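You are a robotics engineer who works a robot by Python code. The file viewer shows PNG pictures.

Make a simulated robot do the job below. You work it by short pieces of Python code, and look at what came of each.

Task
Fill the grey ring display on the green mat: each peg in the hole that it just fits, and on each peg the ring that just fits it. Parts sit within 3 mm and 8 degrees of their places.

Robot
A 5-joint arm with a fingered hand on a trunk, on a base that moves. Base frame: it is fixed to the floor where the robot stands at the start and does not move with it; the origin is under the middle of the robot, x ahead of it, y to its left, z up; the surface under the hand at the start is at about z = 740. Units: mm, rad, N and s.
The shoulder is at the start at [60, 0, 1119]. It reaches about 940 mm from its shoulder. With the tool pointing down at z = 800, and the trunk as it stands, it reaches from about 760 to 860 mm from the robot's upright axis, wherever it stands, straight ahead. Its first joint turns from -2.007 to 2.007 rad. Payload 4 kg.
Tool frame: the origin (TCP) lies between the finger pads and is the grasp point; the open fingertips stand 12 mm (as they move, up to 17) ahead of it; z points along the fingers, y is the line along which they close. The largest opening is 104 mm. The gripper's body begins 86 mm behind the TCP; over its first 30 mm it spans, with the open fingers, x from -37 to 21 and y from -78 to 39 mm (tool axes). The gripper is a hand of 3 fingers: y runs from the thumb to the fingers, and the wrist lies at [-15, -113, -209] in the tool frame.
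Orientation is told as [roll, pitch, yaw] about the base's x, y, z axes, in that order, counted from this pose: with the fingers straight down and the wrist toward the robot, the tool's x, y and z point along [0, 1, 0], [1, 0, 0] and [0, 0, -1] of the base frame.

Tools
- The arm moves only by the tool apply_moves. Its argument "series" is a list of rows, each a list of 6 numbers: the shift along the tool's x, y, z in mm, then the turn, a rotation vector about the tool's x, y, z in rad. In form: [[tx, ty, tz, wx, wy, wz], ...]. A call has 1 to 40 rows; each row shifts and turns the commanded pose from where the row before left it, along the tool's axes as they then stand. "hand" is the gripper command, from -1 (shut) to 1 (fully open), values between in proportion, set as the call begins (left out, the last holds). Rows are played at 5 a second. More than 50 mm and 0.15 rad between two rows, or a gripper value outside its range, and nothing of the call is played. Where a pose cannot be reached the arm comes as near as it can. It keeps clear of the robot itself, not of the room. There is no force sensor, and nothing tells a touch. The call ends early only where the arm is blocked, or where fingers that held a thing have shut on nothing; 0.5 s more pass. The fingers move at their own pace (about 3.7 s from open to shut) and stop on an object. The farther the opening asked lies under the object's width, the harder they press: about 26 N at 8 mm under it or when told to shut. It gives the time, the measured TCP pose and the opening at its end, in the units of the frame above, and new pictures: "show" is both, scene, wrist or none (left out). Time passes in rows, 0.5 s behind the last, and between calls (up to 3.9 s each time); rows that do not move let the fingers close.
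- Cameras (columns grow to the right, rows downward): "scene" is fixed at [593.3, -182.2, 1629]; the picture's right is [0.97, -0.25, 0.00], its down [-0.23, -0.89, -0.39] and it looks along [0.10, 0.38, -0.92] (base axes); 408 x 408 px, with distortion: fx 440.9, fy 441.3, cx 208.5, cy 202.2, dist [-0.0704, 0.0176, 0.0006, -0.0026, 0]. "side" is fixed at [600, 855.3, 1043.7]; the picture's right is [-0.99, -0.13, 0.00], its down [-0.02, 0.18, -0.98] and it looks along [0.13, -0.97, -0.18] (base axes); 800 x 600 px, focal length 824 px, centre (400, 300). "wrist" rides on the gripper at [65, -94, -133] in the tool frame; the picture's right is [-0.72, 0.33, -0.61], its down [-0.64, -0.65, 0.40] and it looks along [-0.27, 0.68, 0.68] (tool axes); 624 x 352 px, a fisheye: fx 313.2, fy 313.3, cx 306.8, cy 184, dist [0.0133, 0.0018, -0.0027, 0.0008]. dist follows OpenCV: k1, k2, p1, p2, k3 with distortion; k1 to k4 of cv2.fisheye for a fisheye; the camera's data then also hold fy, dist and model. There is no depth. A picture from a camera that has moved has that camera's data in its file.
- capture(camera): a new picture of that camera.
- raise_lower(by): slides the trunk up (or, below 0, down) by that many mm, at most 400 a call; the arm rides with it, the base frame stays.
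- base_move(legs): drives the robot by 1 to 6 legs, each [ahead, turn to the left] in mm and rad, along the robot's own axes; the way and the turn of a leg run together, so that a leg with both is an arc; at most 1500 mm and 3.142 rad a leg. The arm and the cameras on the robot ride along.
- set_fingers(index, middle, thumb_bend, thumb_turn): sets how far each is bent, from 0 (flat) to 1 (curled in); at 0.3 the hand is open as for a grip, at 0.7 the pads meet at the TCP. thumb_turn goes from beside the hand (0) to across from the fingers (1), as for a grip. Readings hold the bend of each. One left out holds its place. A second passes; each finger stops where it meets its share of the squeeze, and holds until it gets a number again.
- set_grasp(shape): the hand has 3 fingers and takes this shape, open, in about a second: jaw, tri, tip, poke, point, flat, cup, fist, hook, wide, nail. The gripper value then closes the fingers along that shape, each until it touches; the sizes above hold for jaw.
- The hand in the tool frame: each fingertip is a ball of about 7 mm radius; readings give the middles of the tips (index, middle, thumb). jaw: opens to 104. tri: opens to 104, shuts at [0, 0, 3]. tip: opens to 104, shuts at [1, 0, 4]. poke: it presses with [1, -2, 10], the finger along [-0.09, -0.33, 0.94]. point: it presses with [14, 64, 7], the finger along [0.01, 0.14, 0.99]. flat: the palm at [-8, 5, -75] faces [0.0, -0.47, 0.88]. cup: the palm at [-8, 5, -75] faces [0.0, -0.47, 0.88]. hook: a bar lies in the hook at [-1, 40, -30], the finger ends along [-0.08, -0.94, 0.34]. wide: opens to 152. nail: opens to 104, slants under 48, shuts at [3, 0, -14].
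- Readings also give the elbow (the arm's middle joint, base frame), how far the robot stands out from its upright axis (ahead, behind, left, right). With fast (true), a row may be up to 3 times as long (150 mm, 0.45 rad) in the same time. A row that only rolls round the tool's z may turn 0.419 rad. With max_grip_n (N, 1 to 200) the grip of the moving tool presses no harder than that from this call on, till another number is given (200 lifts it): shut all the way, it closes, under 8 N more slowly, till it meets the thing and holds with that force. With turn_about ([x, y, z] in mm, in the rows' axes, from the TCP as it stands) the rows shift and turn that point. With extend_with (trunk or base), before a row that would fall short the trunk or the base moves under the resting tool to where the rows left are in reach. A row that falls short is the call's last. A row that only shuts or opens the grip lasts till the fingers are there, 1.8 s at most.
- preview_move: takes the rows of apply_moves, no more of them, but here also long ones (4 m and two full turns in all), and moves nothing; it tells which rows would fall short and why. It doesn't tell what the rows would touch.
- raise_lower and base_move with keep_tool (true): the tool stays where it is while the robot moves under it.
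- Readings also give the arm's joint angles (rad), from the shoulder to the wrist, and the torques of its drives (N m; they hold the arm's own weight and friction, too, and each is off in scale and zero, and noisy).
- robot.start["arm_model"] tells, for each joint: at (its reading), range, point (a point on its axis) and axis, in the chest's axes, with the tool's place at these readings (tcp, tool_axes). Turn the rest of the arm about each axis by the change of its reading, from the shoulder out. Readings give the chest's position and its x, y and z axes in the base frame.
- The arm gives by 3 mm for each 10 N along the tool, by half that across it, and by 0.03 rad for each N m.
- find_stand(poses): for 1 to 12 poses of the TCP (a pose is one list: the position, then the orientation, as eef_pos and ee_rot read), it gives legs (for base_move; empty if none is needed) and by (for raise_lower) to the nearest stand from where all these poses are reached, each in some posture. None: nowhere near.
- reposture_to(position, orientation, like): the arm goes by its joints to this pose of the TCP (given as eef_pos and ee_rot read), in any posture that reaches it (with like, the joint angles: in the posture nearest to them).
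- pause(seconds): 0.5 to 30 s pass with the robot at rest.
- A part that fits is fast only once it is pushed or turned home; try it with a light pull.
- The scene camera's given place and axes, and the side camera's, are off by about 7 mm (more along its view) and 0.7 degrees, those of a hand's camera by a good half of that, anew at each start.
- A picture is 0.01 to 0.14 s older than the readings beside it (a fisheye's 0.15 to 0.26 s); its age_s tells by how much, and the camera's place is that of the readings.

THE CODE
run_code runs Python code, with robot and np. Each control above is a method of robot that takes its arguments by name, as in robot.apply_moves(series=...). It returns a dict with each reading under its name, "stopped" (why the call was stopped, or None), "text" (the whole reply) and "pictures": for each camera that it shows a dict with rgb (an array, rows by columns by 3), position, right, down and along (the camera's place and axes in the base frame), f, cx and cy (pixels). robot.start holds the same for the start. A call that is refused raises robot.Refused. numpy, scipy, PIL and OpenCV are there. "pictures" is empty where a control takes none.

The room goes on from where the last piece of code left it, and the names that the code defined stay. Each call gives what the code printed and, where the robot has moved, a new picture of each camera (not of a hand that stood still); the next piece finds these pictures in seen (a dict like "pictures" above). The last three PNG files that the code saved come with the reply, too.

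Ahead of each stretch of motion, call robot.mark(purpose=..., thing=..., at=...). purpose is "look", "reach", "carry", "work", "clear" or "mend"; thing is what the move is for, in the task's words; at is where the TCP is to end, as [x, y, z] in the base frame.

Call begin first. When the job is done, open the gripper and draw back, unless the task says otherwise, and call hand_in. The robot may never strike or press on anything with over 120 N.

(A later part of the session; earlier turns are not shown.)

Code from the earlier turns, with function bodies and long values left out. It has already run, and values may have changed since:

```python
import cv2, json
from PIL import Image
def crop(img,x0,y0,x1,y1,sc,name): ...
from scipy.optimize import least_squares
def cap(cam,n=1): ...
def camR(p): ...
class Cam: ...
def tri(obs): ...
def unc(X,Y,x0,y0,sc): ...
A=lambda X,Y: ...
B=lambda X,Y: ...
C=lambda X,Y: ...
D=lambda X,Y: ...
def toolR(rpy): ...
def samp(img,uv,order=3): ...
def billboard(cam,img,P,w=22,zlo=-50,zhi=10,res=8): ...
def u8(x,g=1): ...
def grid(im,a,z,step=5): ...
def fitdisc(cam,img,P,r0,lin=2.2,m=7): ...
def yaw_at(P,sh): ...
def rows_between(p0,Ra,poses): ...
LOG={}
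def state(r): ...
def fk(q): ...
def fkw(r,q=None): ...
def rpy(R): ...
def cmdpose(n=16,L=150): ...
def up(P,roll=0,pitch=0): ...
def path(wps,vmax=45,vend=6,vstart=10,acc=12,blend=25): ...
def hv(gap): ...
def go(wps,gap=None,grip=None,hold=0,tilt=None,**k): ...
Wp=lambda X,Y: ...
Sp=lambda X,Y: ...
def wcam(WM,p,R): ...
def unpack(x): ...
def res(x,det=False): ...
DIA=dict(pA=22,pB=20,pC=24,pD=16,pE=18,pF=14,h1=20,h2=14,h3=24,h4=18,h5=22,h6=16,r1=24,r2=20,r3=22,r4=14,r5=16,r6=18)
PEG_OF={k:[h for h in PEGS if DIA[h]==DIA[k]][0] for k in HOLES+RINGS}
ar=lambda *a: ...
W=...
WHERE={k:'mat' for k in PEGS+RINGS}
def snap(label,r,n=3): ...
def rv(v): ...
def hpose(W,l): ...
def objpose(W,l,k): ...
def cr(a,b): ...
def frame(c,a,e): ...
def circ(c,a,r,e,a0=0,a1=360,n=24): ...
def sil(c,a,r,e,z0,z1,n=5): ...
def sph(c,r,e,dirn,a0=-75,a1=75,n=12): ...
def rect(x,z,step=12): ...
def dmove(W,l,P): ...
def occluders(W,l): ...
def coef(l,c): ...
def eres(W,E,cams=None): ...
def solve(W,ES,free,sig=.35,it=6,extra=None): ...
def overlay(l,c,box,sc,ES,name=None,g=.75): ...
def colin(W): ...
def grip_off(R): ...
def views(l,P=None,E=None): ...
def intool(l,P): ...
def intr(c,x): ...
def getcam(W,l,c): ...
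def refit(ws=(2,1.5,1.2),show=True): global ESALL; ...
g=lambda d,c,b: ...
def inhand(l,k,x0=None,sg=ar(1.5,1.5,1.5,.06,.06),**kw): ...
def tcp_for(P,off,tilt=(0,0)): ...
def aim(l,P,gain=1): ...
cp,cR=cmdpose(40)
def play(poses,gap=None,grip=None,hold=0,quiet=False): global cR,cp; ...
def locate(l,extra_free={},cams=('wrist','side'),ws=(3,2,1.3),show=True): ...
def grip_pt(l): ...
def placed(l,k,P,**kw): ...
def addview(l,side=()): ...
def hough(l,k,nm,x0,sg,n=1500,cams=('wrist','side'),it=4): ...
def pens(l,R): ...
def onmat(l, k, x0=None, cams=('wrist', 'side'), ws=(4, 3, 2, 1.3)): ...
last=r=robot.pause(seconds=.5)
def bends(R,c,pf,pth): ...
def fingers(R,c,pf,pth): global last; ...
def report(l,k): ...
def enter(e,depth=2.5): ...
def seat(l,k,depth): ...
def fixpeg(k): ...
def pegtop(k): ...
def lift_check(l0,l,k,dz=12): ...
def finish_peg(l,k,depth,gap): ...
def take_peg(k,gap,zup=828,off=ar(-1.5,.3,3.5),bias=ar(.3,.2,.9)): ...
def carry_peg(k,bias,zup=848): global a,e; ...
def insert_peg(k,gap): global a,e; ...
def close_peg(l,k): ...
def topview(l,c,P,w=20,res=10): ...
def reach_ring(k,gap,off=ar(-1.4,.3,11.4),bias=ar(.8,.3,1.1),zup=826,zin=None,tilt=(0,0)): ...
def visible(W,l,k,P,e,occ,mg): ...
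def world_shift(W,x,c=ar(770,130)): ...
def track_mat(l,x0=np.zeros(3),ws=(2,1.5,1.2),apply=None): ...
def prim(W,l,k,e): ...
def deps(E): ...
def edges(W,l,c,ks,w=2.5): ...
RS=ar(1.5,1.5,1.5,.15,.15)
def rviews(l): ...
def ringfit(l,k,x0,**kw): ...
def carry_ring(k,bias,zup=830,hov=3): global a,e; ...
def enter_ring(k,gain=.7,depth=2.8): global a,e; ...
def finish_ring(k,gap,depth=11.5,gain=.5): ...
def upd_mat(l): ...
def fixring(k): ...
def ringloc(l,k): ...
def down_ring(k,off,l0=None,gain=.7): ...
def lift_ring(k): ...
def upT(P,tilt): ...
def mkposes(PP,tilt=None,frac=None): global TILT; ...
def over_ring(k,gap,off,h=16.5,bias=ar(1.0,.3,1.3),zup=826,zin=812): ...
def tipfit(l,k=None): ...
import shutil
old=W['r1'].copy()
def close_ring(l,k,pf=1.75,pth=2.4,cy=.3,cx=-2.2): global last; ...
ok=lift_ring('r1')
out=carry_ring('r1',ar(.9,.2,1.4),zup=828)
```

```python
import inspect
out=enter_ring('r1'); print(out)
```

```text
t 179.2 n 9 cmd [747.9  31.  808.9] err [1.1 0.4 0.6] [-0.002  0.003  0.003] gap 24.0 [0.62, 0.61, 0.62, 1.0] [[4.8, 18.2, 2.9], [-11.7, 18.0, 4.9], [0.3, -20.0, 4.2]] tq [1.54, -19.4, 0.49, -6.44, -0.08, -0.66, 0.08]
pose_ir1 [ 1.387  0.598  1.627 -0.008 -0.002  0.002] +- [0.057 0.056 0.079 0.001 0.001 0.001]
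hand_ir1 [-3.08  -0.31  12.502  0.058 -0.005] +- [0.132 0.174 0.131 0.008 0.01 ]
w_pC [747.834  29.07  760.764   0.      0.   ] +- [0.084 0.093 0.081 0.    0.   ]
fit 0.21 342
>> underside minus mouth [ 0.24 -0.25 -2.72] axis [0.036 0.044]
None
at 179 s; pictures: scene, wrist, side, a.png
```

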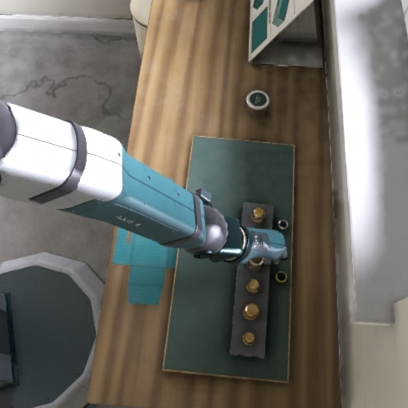

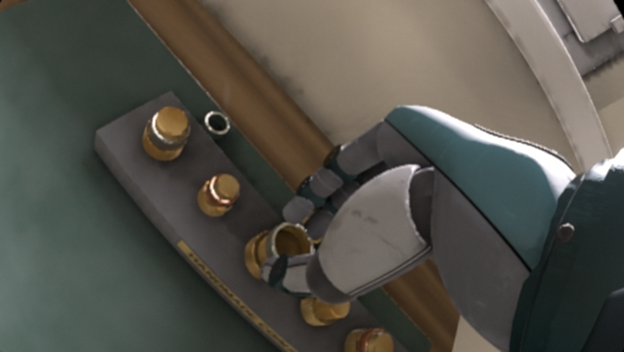

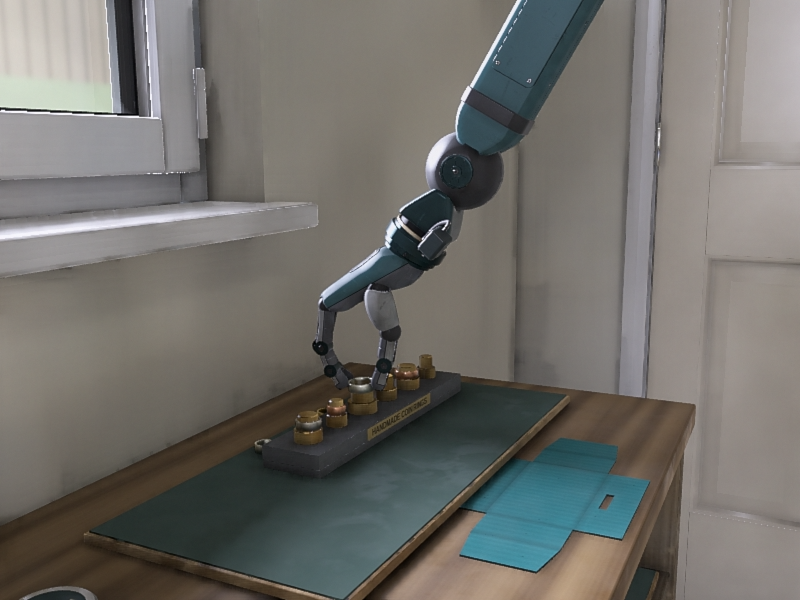

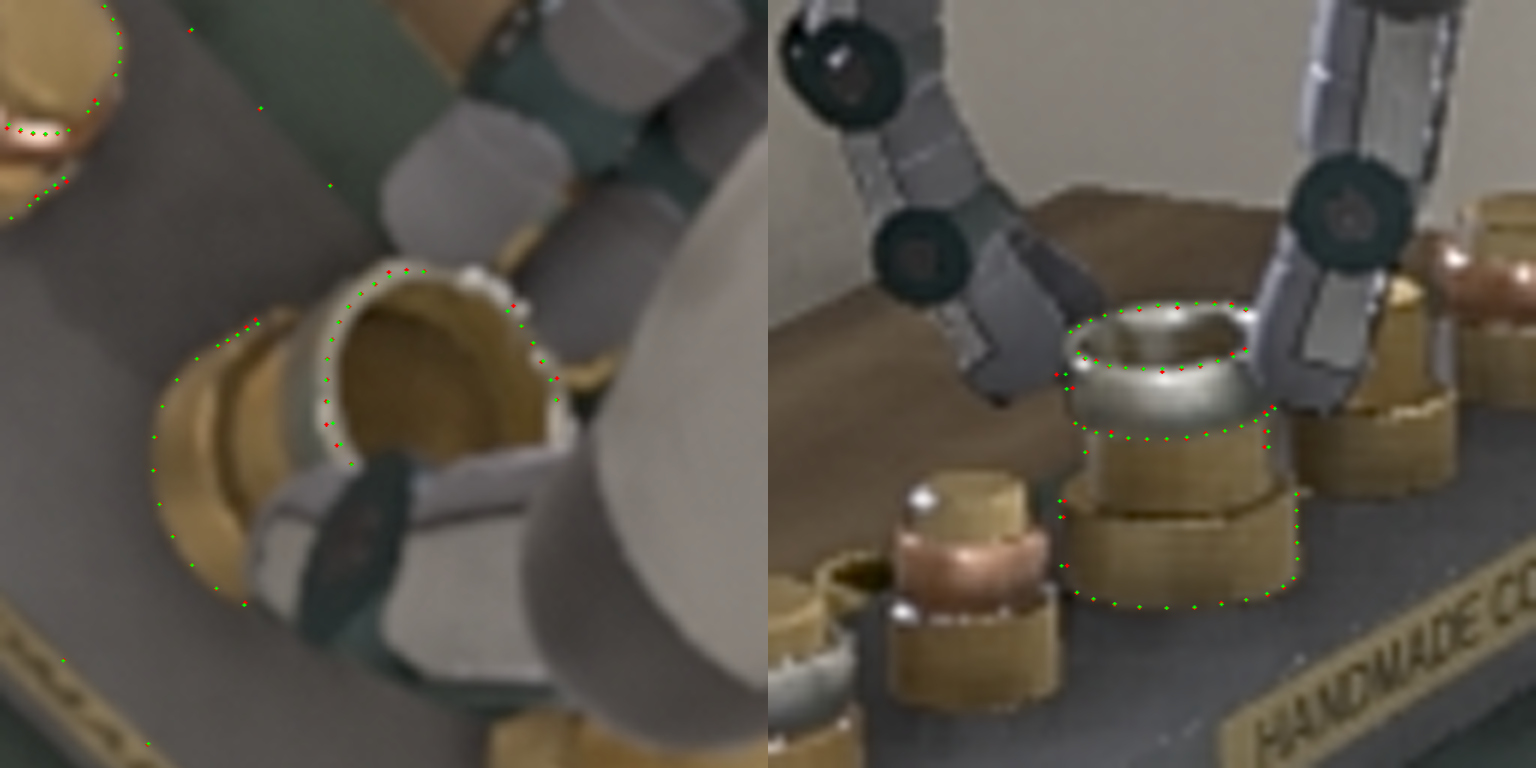

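```python
out=finish_ring('r1',37,depth=11,gain=.4); print(out)
```

```text
t 180.5 n 5 cmd [747.8  31.  800.6] err [1.7 0.1 1.4] [-0.002  0.001  0.002] gap 24.0 [0.62, 0.61, 0.62, 1.0] [[4.8, 18.2, 2.9], [-11.7, 18.0, 4.9], [0.3, -20.0, 4.2]] tq [1.58, -19.61, -0.22, -7.48, 0.02, -0.73, 0.08]
t 181.9 n 3 cmd [747.8  31.  800.6] err [1.6 0.1 1.5] [-0.002  0.001  0.002] gap 35.2 [0.56, 0.56, 0.57, 1.0] [[6.2, 26.4, 3.8], [-11.5, 26.2, 3.5], [0.0, -27.0, 2.7]] tq [0.88, -19.7, 0.37, -6.81, -0.05, -0.62, 0.05]
pose_relr1 [ 1.682  0.721  1.703 -0.006 -0.001  0.003] +- [0.056 0.048 0.076 0.001 0.001 0.001]
w_r1 [747.936  29.879 786.912  -0.008   0.009] +- [0.163 0.239 0.189 0.012 0.017]
fit 0.29 297
offset from place [0.102 0.809 0.148]
None
at 182 s; pictures: scene, wrist, side, a.png
```

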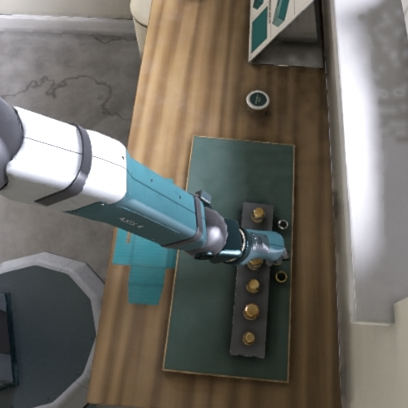

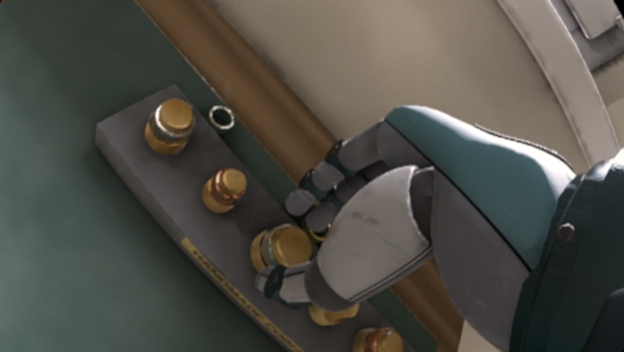

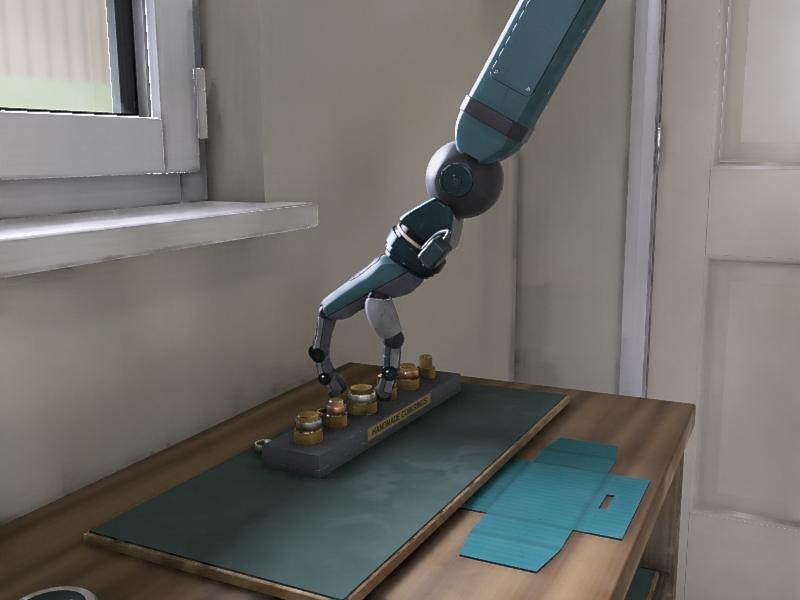

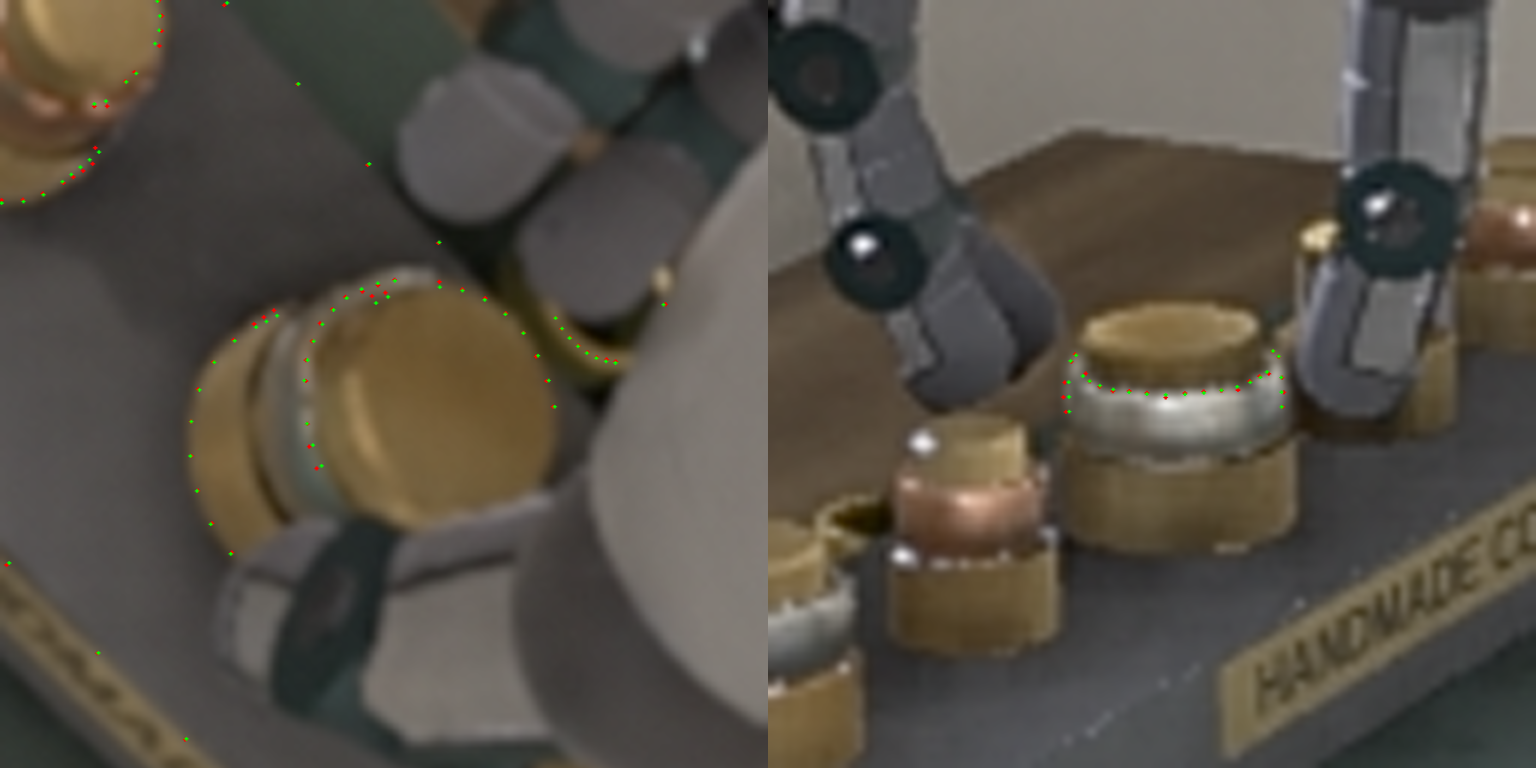

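```python
fixring('r1')
for k in W:
    if not k.startswith(('pose_','hand_')): print(k,np.round(W[k],2))
print(WHERE); print(DIA, PEG_OF)
import types
fn=[k for k,v in globals().items() if isinstance(v,types.FunctionType) and v.__module__ in (None,'__main__','builtins')]
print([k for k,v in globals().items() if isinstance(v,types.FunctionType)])
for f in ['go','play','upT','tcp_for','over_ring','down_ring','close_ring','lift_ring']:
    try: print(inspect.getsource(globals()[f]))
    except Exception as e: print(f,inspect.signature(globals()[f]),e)
print(last['text'])
print(robot.start['arm_model'])
```

```text
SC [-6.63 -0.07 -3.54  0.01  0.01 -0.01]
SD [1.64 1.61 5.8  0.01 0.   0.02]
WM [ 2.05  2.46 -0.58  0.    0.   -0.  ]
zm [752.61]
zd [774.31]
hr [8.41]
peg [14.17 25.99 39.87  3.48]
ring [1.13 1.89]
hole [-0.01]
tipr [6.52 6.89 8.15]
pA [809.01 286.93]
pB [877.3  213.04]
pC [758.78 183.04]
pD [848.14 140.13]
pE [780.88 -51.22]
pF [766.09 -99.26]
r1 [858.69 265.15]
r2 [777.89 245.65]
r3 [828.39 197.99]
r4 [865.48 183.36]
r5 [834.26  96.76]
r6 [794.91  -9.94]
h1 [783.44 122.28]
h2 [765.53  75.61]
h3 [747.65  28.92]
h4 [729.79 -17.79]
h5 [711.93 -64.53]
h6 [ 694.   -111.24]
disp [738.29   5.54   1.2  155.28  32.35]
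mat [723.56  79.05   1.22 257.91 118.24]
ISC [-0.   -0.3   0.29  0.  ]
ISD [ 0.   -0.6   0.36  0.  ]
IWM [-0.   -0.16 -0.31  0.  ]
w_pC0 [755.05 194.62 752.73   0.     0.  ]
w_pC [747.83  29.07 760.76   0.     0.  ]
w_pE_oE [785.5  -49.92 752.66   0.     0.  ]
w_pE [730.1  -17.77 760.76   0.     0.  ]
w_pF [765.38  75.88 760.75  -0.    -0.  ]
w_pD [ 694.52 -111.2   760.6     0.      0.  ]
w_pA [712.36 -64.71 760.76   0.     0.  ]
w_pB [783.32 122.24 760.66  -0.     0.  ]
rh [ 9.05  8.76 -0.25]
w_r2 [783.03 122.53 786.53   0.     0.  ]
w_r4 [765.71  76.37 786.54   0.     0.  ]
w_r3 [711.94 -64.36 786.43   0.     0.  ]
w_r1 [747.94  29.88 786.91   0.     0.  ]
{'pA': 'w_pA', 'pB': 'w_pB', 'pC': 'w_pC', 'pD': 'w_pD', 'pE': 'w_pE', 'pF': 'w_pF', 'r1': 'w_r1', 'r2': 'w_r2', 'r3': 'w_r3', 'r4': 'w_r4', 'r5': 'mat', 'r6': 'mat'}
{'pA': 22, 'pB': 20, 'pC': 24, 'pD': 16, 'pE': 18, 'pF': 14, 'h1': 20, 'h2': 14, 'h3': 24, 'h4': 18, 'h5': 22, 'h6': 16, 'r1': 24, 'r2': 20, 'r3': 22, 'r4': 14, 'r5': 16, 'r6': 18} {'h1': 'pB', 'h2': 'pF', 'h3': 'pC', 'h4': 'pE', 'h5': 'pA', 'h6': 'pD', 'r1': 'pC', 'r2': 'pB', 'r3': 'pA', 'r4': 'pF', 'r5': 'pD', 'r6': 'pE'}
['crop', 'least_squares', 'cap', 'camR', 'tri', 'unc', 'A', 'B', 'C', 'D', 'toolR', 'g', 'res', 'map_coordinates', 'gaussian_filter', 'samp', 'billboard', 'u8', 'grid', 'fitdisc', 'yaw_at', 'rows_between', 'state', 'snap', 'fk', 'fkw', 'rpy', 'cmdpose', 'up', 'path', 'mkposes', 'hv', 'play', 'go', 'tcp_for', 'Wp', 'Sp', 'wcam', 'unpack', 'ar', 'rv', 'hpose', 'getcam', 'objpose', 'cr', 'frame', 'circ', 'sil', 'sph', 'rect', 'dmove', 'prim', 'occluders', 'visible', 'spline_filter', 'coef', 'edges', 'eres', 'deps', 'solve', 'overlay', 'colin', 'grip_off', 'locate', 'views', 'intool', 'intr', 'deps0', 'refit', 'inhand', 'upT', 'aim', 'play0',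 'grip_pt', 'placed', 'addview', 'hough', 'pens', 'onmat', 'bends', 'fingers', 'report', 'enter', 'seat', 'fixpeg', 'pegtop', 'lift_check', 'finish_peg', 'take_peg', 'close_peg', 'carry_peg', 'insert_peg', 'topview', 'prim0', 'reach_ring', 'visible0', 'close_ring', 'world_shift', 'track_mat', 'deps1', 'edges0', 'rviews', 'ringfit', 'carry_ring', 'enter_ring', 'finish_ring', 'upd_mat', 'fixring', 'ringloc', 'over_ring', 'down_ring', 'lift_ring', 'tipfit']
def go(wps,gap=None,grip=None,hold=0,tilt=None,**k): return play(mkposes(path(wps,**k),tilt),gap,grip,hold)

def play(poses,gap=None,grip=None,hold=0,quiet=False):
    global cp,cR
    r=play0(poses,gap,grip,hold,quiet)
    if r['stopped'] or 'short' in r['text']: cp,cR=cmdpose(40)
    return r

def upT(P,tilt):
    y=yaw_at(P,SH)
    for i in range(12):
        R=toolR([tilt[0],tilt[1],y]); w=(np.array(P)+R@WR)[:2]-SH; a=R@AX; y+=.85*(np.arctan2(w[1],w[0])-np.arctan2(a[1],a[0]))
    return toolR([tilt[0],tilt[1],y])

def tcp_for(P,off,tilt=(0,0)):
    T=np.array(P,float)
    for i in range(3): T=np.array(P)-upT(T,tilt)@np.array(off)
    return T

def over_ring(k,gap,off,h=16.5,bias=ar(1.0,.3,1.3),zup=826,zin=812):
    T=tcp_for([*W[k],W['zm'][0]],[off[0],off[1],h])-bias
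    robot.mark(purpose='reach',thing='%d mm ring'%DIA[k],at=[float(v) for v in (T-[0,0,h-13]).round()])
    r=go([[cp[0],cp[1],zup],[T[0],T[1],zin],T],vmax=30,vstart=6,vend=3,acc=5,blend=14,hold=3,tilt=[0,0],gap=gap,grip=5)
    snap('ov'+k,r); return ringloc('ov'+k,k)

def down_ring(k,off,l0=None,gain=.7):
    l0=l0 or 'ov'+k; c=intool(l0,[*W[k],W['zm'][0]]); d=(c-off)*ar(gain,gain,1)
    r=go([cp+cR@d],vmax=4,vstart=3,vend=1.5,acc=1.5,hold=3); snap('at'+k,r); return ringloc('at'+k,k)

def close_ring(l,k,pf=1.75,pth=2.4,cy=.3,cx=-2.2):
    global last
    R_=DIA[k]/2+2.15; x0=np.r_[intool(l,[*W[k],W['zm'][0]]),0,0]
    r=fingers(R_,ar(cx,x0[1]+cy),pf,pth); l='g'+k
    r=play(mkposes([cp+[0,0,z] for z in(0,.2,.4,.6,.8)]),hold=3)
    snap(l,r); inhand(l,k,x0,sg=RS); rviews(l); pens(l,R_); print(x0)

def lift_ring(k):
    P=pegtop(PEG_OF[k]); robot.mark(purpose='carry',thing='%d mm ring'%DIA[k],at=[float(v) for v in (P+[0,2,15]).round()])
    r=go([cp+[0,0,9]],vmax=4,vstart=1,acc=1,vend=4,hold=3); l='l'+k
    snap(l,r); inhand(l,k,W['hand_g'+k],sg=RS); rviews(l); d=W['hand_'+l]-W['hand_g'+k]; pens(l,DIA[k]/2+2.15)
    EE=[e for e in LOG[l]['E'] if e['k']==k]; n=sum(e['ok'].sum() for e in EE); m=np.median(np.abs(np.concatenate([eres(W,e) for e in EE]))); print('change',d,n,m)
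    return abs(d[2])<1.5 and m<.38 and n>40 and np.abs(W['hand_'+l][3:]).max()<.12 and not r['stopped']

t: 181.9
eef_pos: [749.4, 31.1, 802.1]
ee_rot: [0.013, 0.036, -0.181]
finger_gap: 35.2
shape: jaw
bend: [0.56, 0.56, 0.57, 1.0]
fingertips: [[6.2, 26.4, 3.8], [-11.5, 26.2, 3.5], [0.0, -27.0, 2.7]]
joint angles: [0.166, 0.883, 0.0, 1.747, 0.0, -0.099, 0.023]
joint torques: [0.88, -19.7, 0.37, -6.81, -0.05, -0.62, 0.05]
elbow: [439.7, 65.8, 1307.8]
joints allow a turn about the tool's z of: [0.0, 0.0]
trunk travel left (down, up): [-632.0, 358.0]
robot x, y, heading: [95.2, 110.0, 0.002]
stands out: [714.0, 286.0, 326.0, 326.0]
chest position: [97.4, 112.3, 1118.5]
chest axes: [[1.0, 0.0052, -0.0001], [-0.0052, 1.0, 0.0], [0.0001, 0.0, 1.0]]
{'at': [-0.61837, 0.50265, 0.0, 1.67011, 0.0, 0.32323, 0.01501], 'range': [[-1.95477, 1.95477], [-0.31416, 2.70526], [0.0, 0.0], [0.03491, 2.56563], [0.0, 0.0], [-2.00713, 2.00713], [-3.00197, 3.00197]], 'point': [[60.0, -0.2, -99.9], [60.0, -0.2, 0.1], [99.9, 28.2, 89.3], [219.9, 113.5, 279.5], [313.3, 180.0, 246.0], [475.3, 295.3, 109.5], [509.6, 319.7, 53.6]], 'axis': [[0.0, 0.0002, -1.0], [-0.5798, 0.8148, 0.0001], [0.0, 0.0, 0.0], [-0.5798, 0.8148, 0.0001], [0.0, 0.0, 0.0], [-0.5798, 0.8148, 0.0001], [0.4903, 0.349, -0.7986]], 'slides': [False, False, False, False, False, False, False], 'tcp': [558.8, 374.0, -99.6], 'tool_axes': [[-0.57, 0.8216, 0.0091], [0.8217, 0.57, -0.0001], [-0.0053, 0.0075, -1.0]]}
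at 182 s; pictures: none, as the robot has not moved
```

```python
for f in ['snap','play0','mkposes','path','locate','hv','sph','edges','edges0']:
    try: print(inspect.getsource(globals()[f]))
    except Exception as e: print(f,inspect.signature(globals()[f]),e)
for l in ['start','base','overC']: print(l,LOG[l]['r']['finger_gap'],LOG[l]['r']['fingertips'],LOG[l]['pose'][0])
ims=[]
for l in ['start','base']:
    if 'pose_'+l not in W: W['pose_'+l]=np.zeros(6)
    u=getcam(W,l,'side').proj(LOG[l]['pose'][0]+[0,0,40]); print(u)
    ims.append(overlay(l,'side',(u[0]-130,u[1]-100,u[0]+130,u[1]+100),3,[]))
print([i.shape for i in ims])
Image.fromarray(ims[0]).save('a.png'); Image.fromarray(ims[1]).save('b.png')
Image.fromarray(cv2.resize(u8(LOG['start']['wrist']['avg'],.75),None,fx=2,fy=2)).save('c.png')
```

```text
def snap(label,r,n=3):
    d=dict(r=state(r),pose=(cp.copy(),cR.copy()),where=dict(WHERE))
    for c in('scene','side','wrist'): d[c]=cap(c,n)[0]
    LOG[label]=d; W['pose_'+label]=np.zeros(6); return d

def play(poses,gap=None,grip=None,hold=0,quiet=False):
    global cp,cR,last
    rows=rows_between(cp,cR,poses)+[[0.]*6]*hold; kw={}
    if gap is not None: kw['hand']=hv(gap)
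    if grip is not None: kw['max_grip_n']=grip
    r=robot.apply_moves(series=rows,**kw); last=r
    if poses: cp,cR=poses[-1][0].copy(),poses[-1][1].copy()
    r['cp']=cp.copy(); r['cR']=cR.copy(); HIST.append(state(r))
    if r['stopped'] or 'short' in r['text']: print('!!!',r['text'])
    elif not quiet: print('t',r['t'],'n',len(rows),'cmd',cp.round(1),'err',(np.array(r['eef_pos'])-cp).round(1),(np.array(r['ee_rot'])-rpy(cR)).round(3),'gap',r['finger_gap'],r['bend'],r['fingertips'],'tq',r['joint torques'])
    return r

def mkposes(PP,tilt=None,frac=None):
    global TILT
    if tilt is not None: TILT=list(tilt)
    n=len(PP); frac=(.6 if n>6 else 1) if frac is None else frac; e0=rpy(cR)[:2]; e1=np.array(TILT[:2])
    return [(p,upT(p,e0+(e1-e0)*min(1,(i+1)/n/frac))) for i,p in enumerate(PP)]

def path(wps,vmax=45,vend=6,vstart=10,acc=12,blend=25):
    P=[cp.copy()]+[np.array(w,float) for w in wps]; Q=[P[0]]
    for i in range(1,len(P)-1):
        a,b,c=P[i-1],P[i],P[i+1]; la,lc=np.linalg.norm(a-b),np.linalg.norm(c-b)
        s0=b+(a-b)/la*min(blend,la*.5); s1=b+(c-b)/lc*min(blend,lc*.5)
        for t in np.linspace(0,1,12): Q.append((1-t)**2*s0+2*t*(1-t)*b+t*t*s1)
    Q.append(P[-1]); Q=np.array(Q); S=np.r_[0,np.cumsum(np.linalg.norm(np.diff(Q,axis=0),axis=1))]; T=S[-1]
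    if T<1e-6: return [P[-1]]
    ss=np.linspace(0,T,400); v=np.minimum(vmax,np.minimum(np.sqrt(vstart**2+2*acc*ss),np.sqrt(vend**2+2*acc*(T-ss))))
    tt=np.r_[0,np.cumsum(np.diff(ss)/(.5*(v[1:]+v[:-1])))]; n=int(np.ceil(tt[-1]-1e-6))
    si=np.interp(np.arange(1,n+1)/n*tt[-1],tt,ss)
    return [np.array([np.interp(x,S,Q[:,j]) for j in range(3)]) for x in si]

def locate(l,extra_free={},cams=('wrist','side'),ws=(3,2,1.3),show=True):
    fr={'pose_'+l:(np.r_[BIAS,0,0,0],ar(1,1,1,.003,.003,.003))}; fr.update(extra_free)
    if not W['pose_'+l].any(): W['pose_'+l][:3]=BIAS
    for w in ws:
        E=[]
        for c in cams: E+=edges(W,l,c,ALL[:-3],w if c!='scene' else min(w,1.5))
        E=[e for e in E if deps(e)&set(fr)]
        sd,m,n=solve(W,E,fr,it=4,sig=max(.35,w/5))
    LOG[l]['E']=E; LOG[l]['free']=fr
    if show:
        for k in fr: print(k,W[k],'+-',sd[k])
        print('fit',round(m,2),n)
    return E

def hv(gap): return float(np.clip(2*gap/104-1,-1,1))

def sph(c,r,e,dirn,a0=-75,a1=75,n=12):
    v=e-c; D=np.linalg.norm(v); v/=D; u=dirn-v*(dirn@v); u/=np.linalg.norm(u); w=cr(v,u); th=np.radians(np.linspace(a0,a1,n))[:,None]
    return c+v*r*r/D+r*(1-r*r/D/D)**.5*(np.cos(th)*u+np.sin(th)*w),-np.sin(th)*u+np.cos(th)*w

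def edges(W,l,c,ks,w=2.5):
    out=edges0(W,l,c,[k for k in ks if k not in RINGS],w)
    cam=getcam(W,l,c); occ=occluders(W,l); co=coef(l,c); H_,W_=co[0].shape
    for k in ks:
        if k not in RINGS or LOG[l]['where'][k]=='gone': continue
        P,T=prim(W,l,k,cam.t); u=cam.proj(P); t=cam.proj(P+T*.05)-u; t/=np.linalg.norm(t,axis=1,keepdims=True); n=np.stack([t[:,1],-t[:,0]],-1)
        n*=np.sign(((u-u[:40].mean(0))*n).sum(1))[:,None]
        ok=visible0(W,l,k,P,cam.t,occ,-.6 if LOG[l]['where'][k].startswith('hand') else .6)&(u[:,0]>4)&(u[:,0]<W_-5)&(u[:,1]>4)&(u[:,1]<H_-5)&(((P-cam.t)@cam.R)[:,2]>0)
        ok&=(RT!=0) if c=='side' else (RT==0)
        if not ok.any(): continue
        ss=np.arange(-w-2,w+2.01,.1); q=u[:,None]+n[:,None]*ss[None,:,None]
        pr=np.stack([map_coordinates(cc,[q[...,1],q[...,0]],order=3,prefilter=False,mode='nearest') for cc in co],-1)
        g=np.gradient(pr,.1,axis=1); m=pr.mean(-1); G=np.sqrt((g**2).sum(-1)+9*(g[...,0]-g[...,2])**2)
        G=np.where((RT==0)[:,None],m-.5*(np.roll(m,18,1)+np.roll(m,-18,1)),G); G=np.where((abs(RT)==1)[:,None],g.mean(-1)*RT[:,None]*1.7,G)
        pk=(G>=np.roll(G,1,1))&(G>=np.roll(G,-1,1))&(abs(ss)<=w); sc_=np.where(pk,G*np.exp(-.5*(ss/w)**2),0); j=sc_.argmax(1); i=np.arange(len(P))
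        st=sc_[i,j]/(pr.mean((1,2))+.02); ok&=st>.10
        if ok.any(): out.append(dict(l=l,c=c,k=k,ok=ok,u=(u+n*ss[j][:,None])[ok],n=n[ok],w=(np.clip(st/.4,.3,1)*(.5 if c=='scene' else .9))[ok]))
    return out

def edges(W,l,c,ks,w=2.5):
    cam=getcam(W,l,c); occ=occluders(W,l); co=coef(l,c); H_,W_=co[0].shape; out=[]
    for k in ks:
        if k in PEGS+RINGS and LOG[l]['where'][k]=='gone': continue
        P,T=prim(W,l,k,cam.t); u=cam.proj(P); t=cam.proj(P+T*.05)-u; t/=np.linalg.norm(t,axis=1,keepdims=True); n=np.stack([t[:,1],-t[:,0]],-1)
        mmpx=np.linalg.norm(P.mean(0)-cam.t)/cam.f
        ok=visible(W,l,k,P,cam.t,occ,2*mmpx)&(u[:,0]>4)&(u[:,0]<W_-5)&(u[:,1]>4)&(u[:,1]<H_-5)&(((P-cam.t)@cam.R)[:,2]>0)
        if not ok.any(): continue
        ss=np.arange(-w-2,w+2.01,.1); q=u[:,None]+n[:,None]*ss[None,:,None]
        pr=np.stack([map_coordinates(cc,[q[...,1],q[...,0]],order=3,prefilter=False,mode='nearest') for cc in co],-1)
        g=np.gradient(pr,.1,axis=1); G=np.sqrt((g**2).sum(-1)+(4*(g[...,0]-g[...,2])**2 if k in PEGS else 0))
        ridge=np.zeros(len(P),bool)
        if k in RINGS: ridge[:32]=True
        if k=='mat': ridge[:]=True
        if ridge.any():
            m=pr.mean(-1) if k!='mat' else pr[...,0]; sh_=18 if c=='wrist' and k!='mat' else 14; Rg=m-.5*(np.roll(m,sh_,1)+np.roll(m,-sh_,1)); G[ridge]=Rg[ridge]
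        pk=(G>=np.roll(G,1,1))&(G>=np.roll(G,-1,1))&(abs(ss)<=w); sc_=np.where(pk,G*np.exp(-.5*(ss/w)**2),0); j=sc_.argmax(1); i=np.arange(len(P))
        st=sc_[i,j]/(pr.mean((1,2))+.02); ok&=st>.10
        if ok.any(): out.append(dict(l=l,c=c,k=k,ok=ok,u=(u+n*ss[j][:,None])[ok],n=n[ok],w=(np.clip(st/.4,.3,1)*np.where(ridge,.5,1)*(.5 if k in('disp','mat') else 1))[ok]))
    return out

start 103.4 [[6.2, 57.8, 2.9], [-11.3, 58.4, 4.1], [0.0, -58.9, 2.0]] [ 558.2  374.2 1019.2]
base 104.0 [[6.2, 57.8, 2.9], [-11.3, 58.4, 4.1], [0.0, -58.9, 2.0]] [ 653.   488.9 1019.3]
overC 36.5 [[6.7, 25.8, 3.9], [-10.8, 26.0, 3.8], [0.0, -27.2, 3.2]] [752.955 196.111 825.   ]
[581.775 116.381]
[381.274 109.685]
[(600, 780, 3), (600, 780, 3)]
at 182 s; pictures: a.png, b.png, c.png
```

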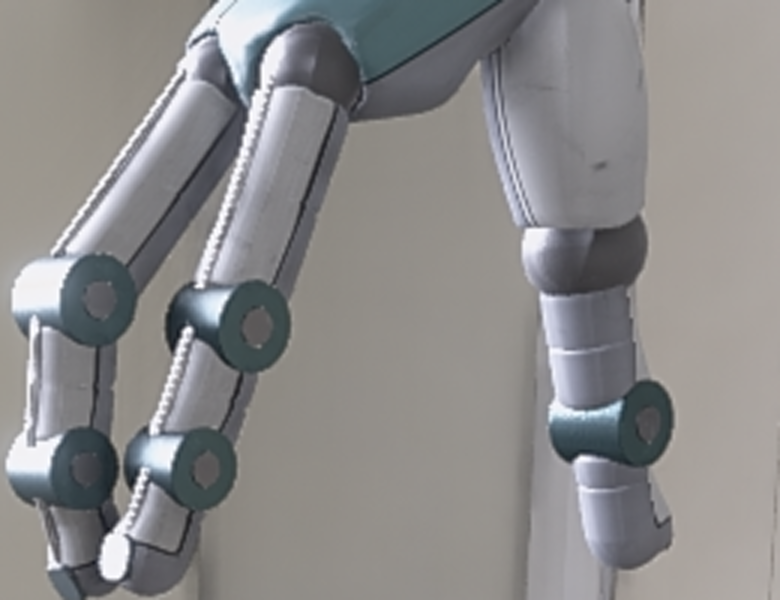

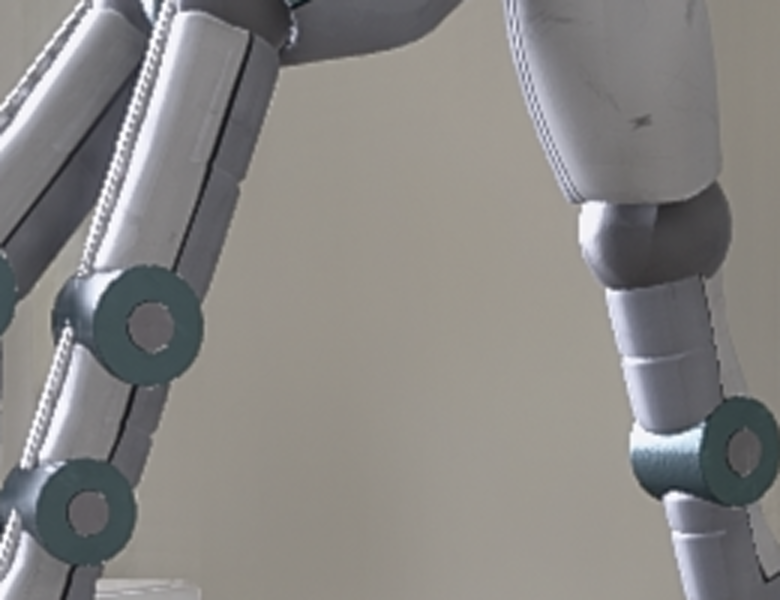

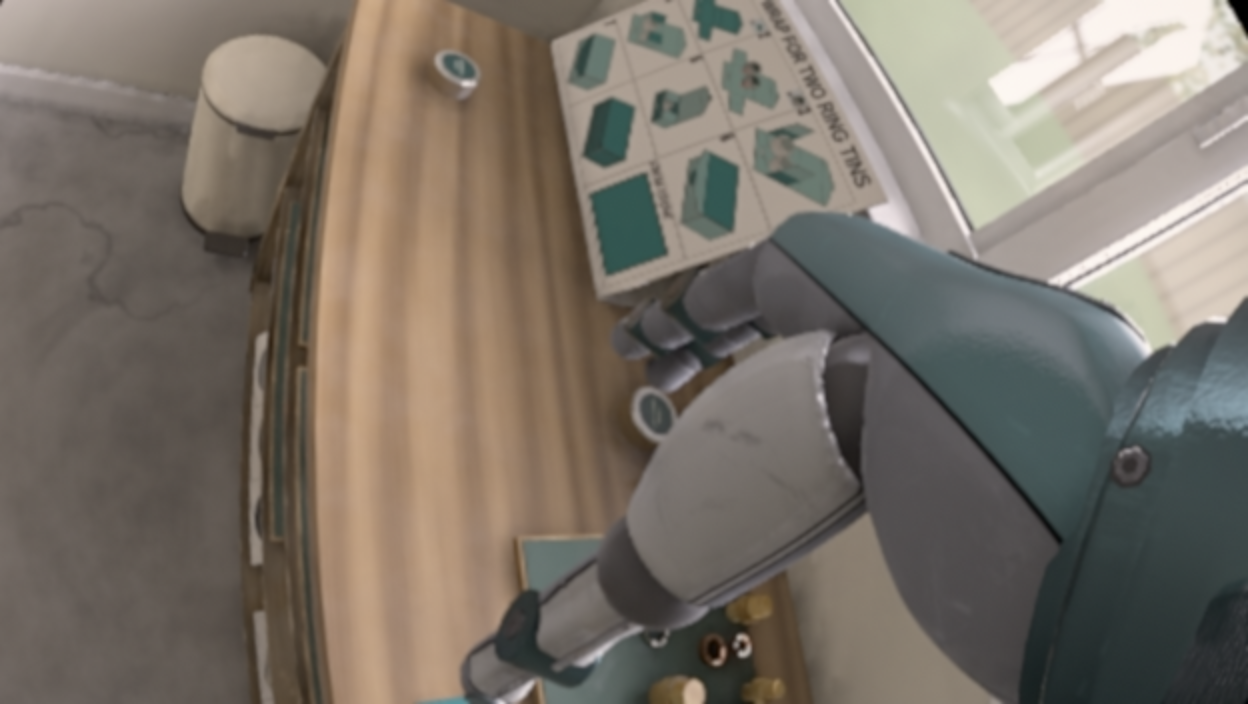

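```python
def dsn(P):
    x=W['disp']; t=ar(np.cos(x[2]),np.sin(x[2])); n=ar(t[1],-t[0]); q=np.array(P)[:2]-x[:2]; return ar(q@t,q@n)
def snP(s,n):
    x=W['disp']; t=ar(np.cos(x[2]),np.sin(x[2])); nn=ar(t[1],-t[0]); return x[:2]+s*t+n*nn
BIAS=ar(1.2,.5,1.5); zm=W['zm'][0]
T=tcp_for([*W['r5'],zm+20],ar(6.2,44.7+1.2,3.5))-BIAS; print(T,dsn(W['r5']),dsn(W['r6']))
robot.mark(purpose='reach',thing='16 mm ring',at=[float(v) for v in (T-[0,0,11]).round()])
last=r=robot.set_fingers(index=.41,middle=.17,thumb_bend=.18); print(r['t'],r['bend'],r['fingertips'],r['stopped'])
r=go([[cp[0],cp[1],826],[T[0],T[1],826],[T[0],T[1],816]],vmax=14,vstart=5,vend=4,acc=3,blend=14,tilt=[0,0])
for f in r['fingertips']: print(dsn(cp+cR@ar(*f)))
```

```text
[786.892  92.513 774.605] [119.532  56.949] [ 5.812 58.41 ]
183.2 [0.42, 0.39, 0.36, 1.0] [[6.7, 43.3, 4.4], [-10.9, 45.9, 6.8], [-5.0, -53.7, 2.5]] None
t 185.7 n 10 cmd [786.9  92.5 816. ] err [1.3 0.3 0.7] [-0.001  0.005  0.001] gap 94.7 [0.42, 0.17, 0.18, 1.0] [[5.9, 44.0, 3.9], [-11.2, 81.0, -2.3], [-6.1, -65.1, -1.8]] tq [0.77, -20.31, 0.24, -7.06, -0.08, -0.77, 0.1]
[117.727  54.31 ]
[112.809  94.773]
[ 72.822 -45.841]
at 186 s; pictures: scene, wrist, side
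```

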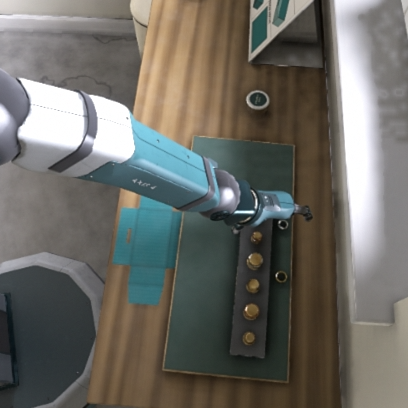

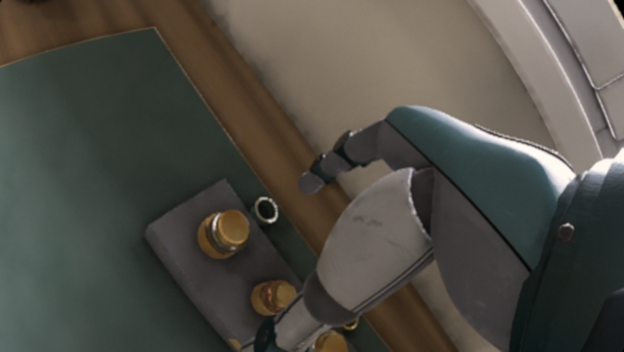

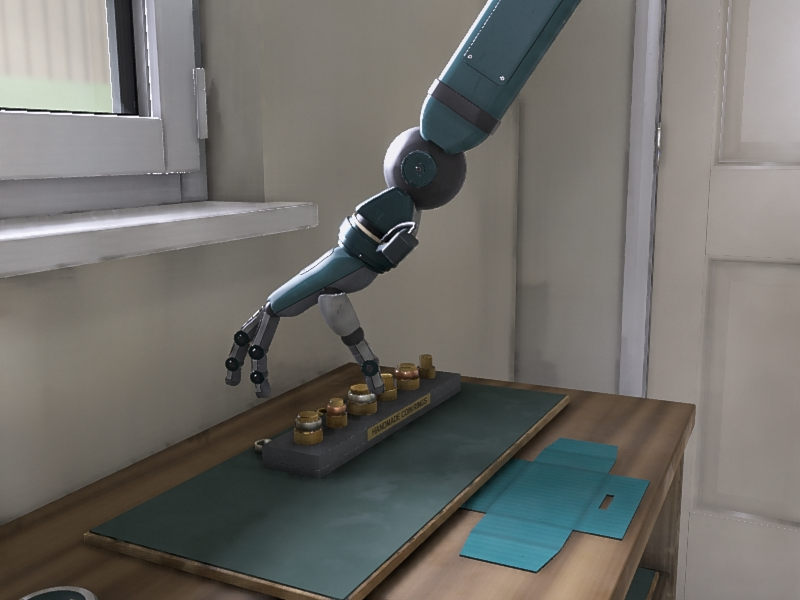

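```python
snap('sp5',r); locate('sp5',{'r5':(W['r5'].copy(),.5),'r6':(W['r6'].copy(),.3)})
l='sp5'; u=getcam(W,l,'side').proj(cp+[0,0,10])
Image.fromarray(overlay(l,'side',(u[0]-105,u[1]-85,u[0]+105,u[1]+95),5,[])).save('a.png')
u=getcam(W,l,'wrist').proj(ar(*W['r5'],zm+8)); Image.fromarray(overlay(l,'wrist',(u[0]-30,u[1]-60,u[0]+90,u[1]+30),8,LOG[l]['E'])).save('b.png')
print(rpy(cR), toolR([0,.16,0]))
```

```text
pose_sp5 [ 1.141 -0.007  0.566  0.003  0.003 -0.001] +- [0.112 0.096 0.204 0.002 0.002 0.002]
r5 [833.98   96.876] +- [0.128 0.135]
r6 [794.775  -9.961] +- [0.206 0.249]
fit 0.2 198
[ 0.     0.    -0.054] [[ 0.     0.987 -0.159]
 [ 1.     0.     0.   ]
 [ 0.    -0.159 -0.987]]
at 186 s; pictures: a.png, b.png
```

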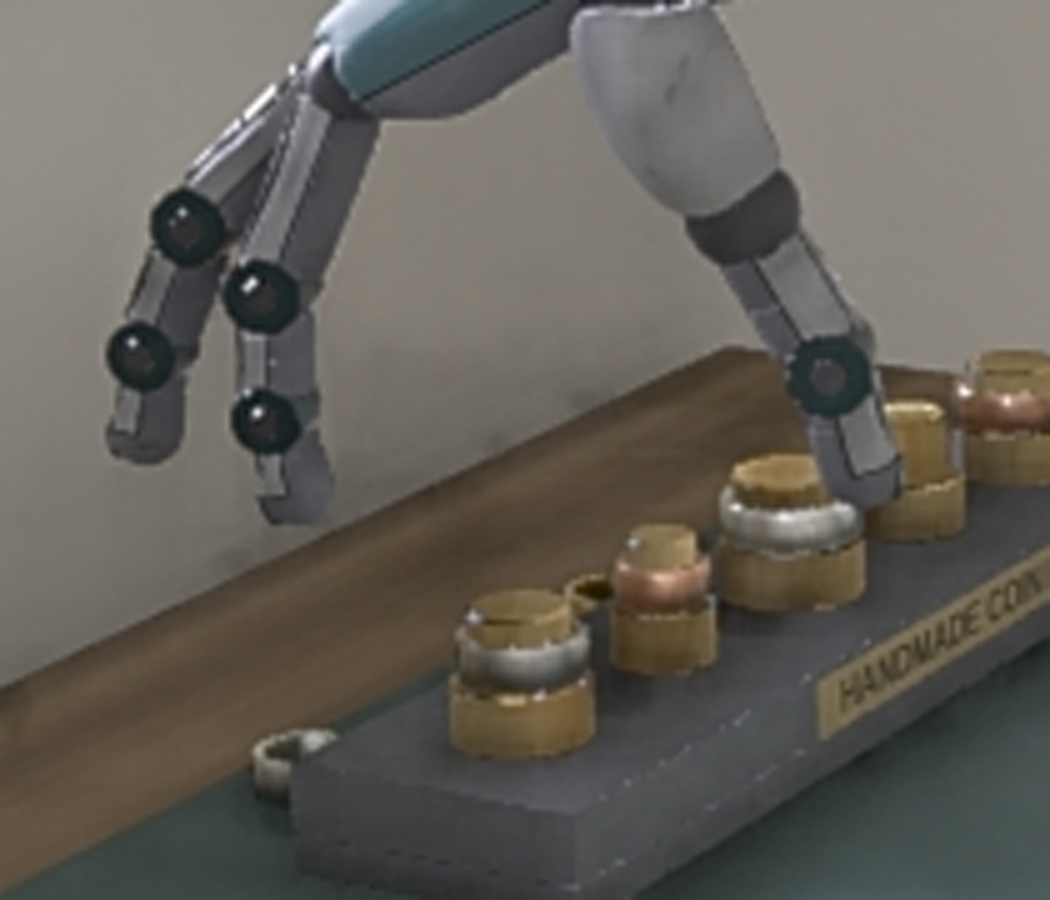

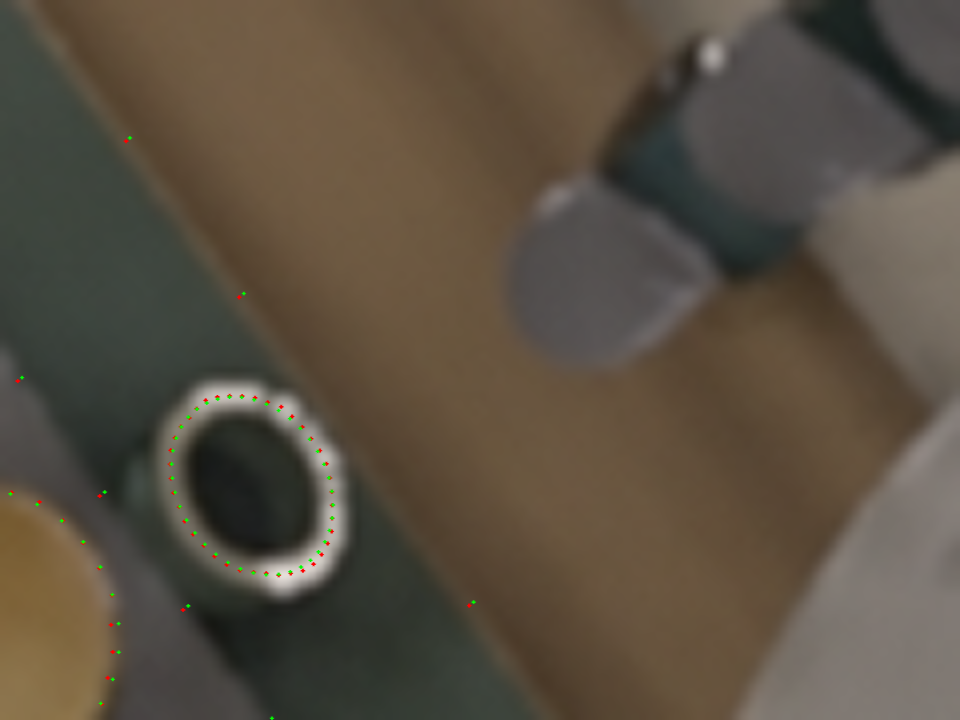

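```python
TL=[0,.16]; FI=ar(6.2,43.7,4.1)
BIAS=ar(1.1,.3,1.2)
T=tcp_for([W['r5'][0]-.7,W['r5'][1],zm+18.5],FI,TL)-BIAS; print(T)
r=go([[T[0],T[1],T[2]+12],T],vmax=10,vstart=4,vend=2,acc=2.5,blend=10,tilt=TL,hold=3)
def tiploc(l,k,sg=.4,ws=(3,2,1.3)):
    locate(l,{k:(W[k].copy(),sg)},ws=ws)
    # fit the index ball itself in both pictures
    f0=np.array(LOG[l]['r']['fingertips'][0],float); keep=[list(f) for f in LOG[l]['r']['fingertips']]; x=FI.copy()
    def setf(x): LOG[l]['r']['fingertips']=[list(x)]+keep[1:]
    for w in (2.5,1.5):
        setf(x); E=edges(W,l,'side',['f0'],w)+edges(W,l,'wrist',['f0'],w)
        def rs(x): setf(x); return np.concatenate([eres(W,e)*e['w']/.4 for e in E]+[(x-FI)/.5])
        x=least_squares(rs,x,loss='soft_l1').x
    setf(x); p,R=hpose(W,l); P=p+R@x
    print('tip fit',x,'reading',f0,[(e['c'],e['ok'].sum()) for e in E]); d=P-ar(*W[k],zm); print('ball minus ring base',d,'ring sn',dsn(W[k]))
    E=E+LOG[l]['E']; u=getcam(W,l,'wrist').proj(P); a=overlay(l,'wrist',(u[0]-38,u[1]-38,u[0]+39,u[1]+39),10,E); u=getcam(W,l,'side').proj(P); b=overlay(l,'side',(u[0]-38,u[1]-38,u[0]+39,u[1]+39),10,E)
    Image.fromarray(np.hstack([a[:760,:760],b[:760,:760]])).save('a.png'); return d
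snap('tv5',r); d=tiploc('tv5','r5')
```

```text
[789.422  92.643 780.915]
t 187.6 n 9 cmd [789.4  92.6 780.9] err [1.2 0.9 0.2] [-0.002  0.005  0.006] gap 96.9 [0.42, 0.17, 0.2, 1.0] [[5.9, 44.0, 3.9], [-11.2, 81.0, -2.3], [-8.0, -66.3, -1.4]] tq [1.2, -21.84, 0.06, -6.89, -0.08, -0.63, 0.11]
pose_tv5 [ 1.661  0.252  0.602  0.003  0.001 -0.   ] +- [0.101 0.074 0.218 0.002 0.002 0.002]
r5 [833.817  97.013] +- [0.119 0.133]
fit 0.2 138
tip fit [ 6.385 43.804  3.599] reading [ 5.9 44.   3.9] [('side', np.int64(12)), ('wrist', np.int64(12))]
ball minus ring base [ 0.213 -0.012 18.366] ring sn [119.61   56.449]
at 188 s; pictures: scene, wrist, side, a.png
```

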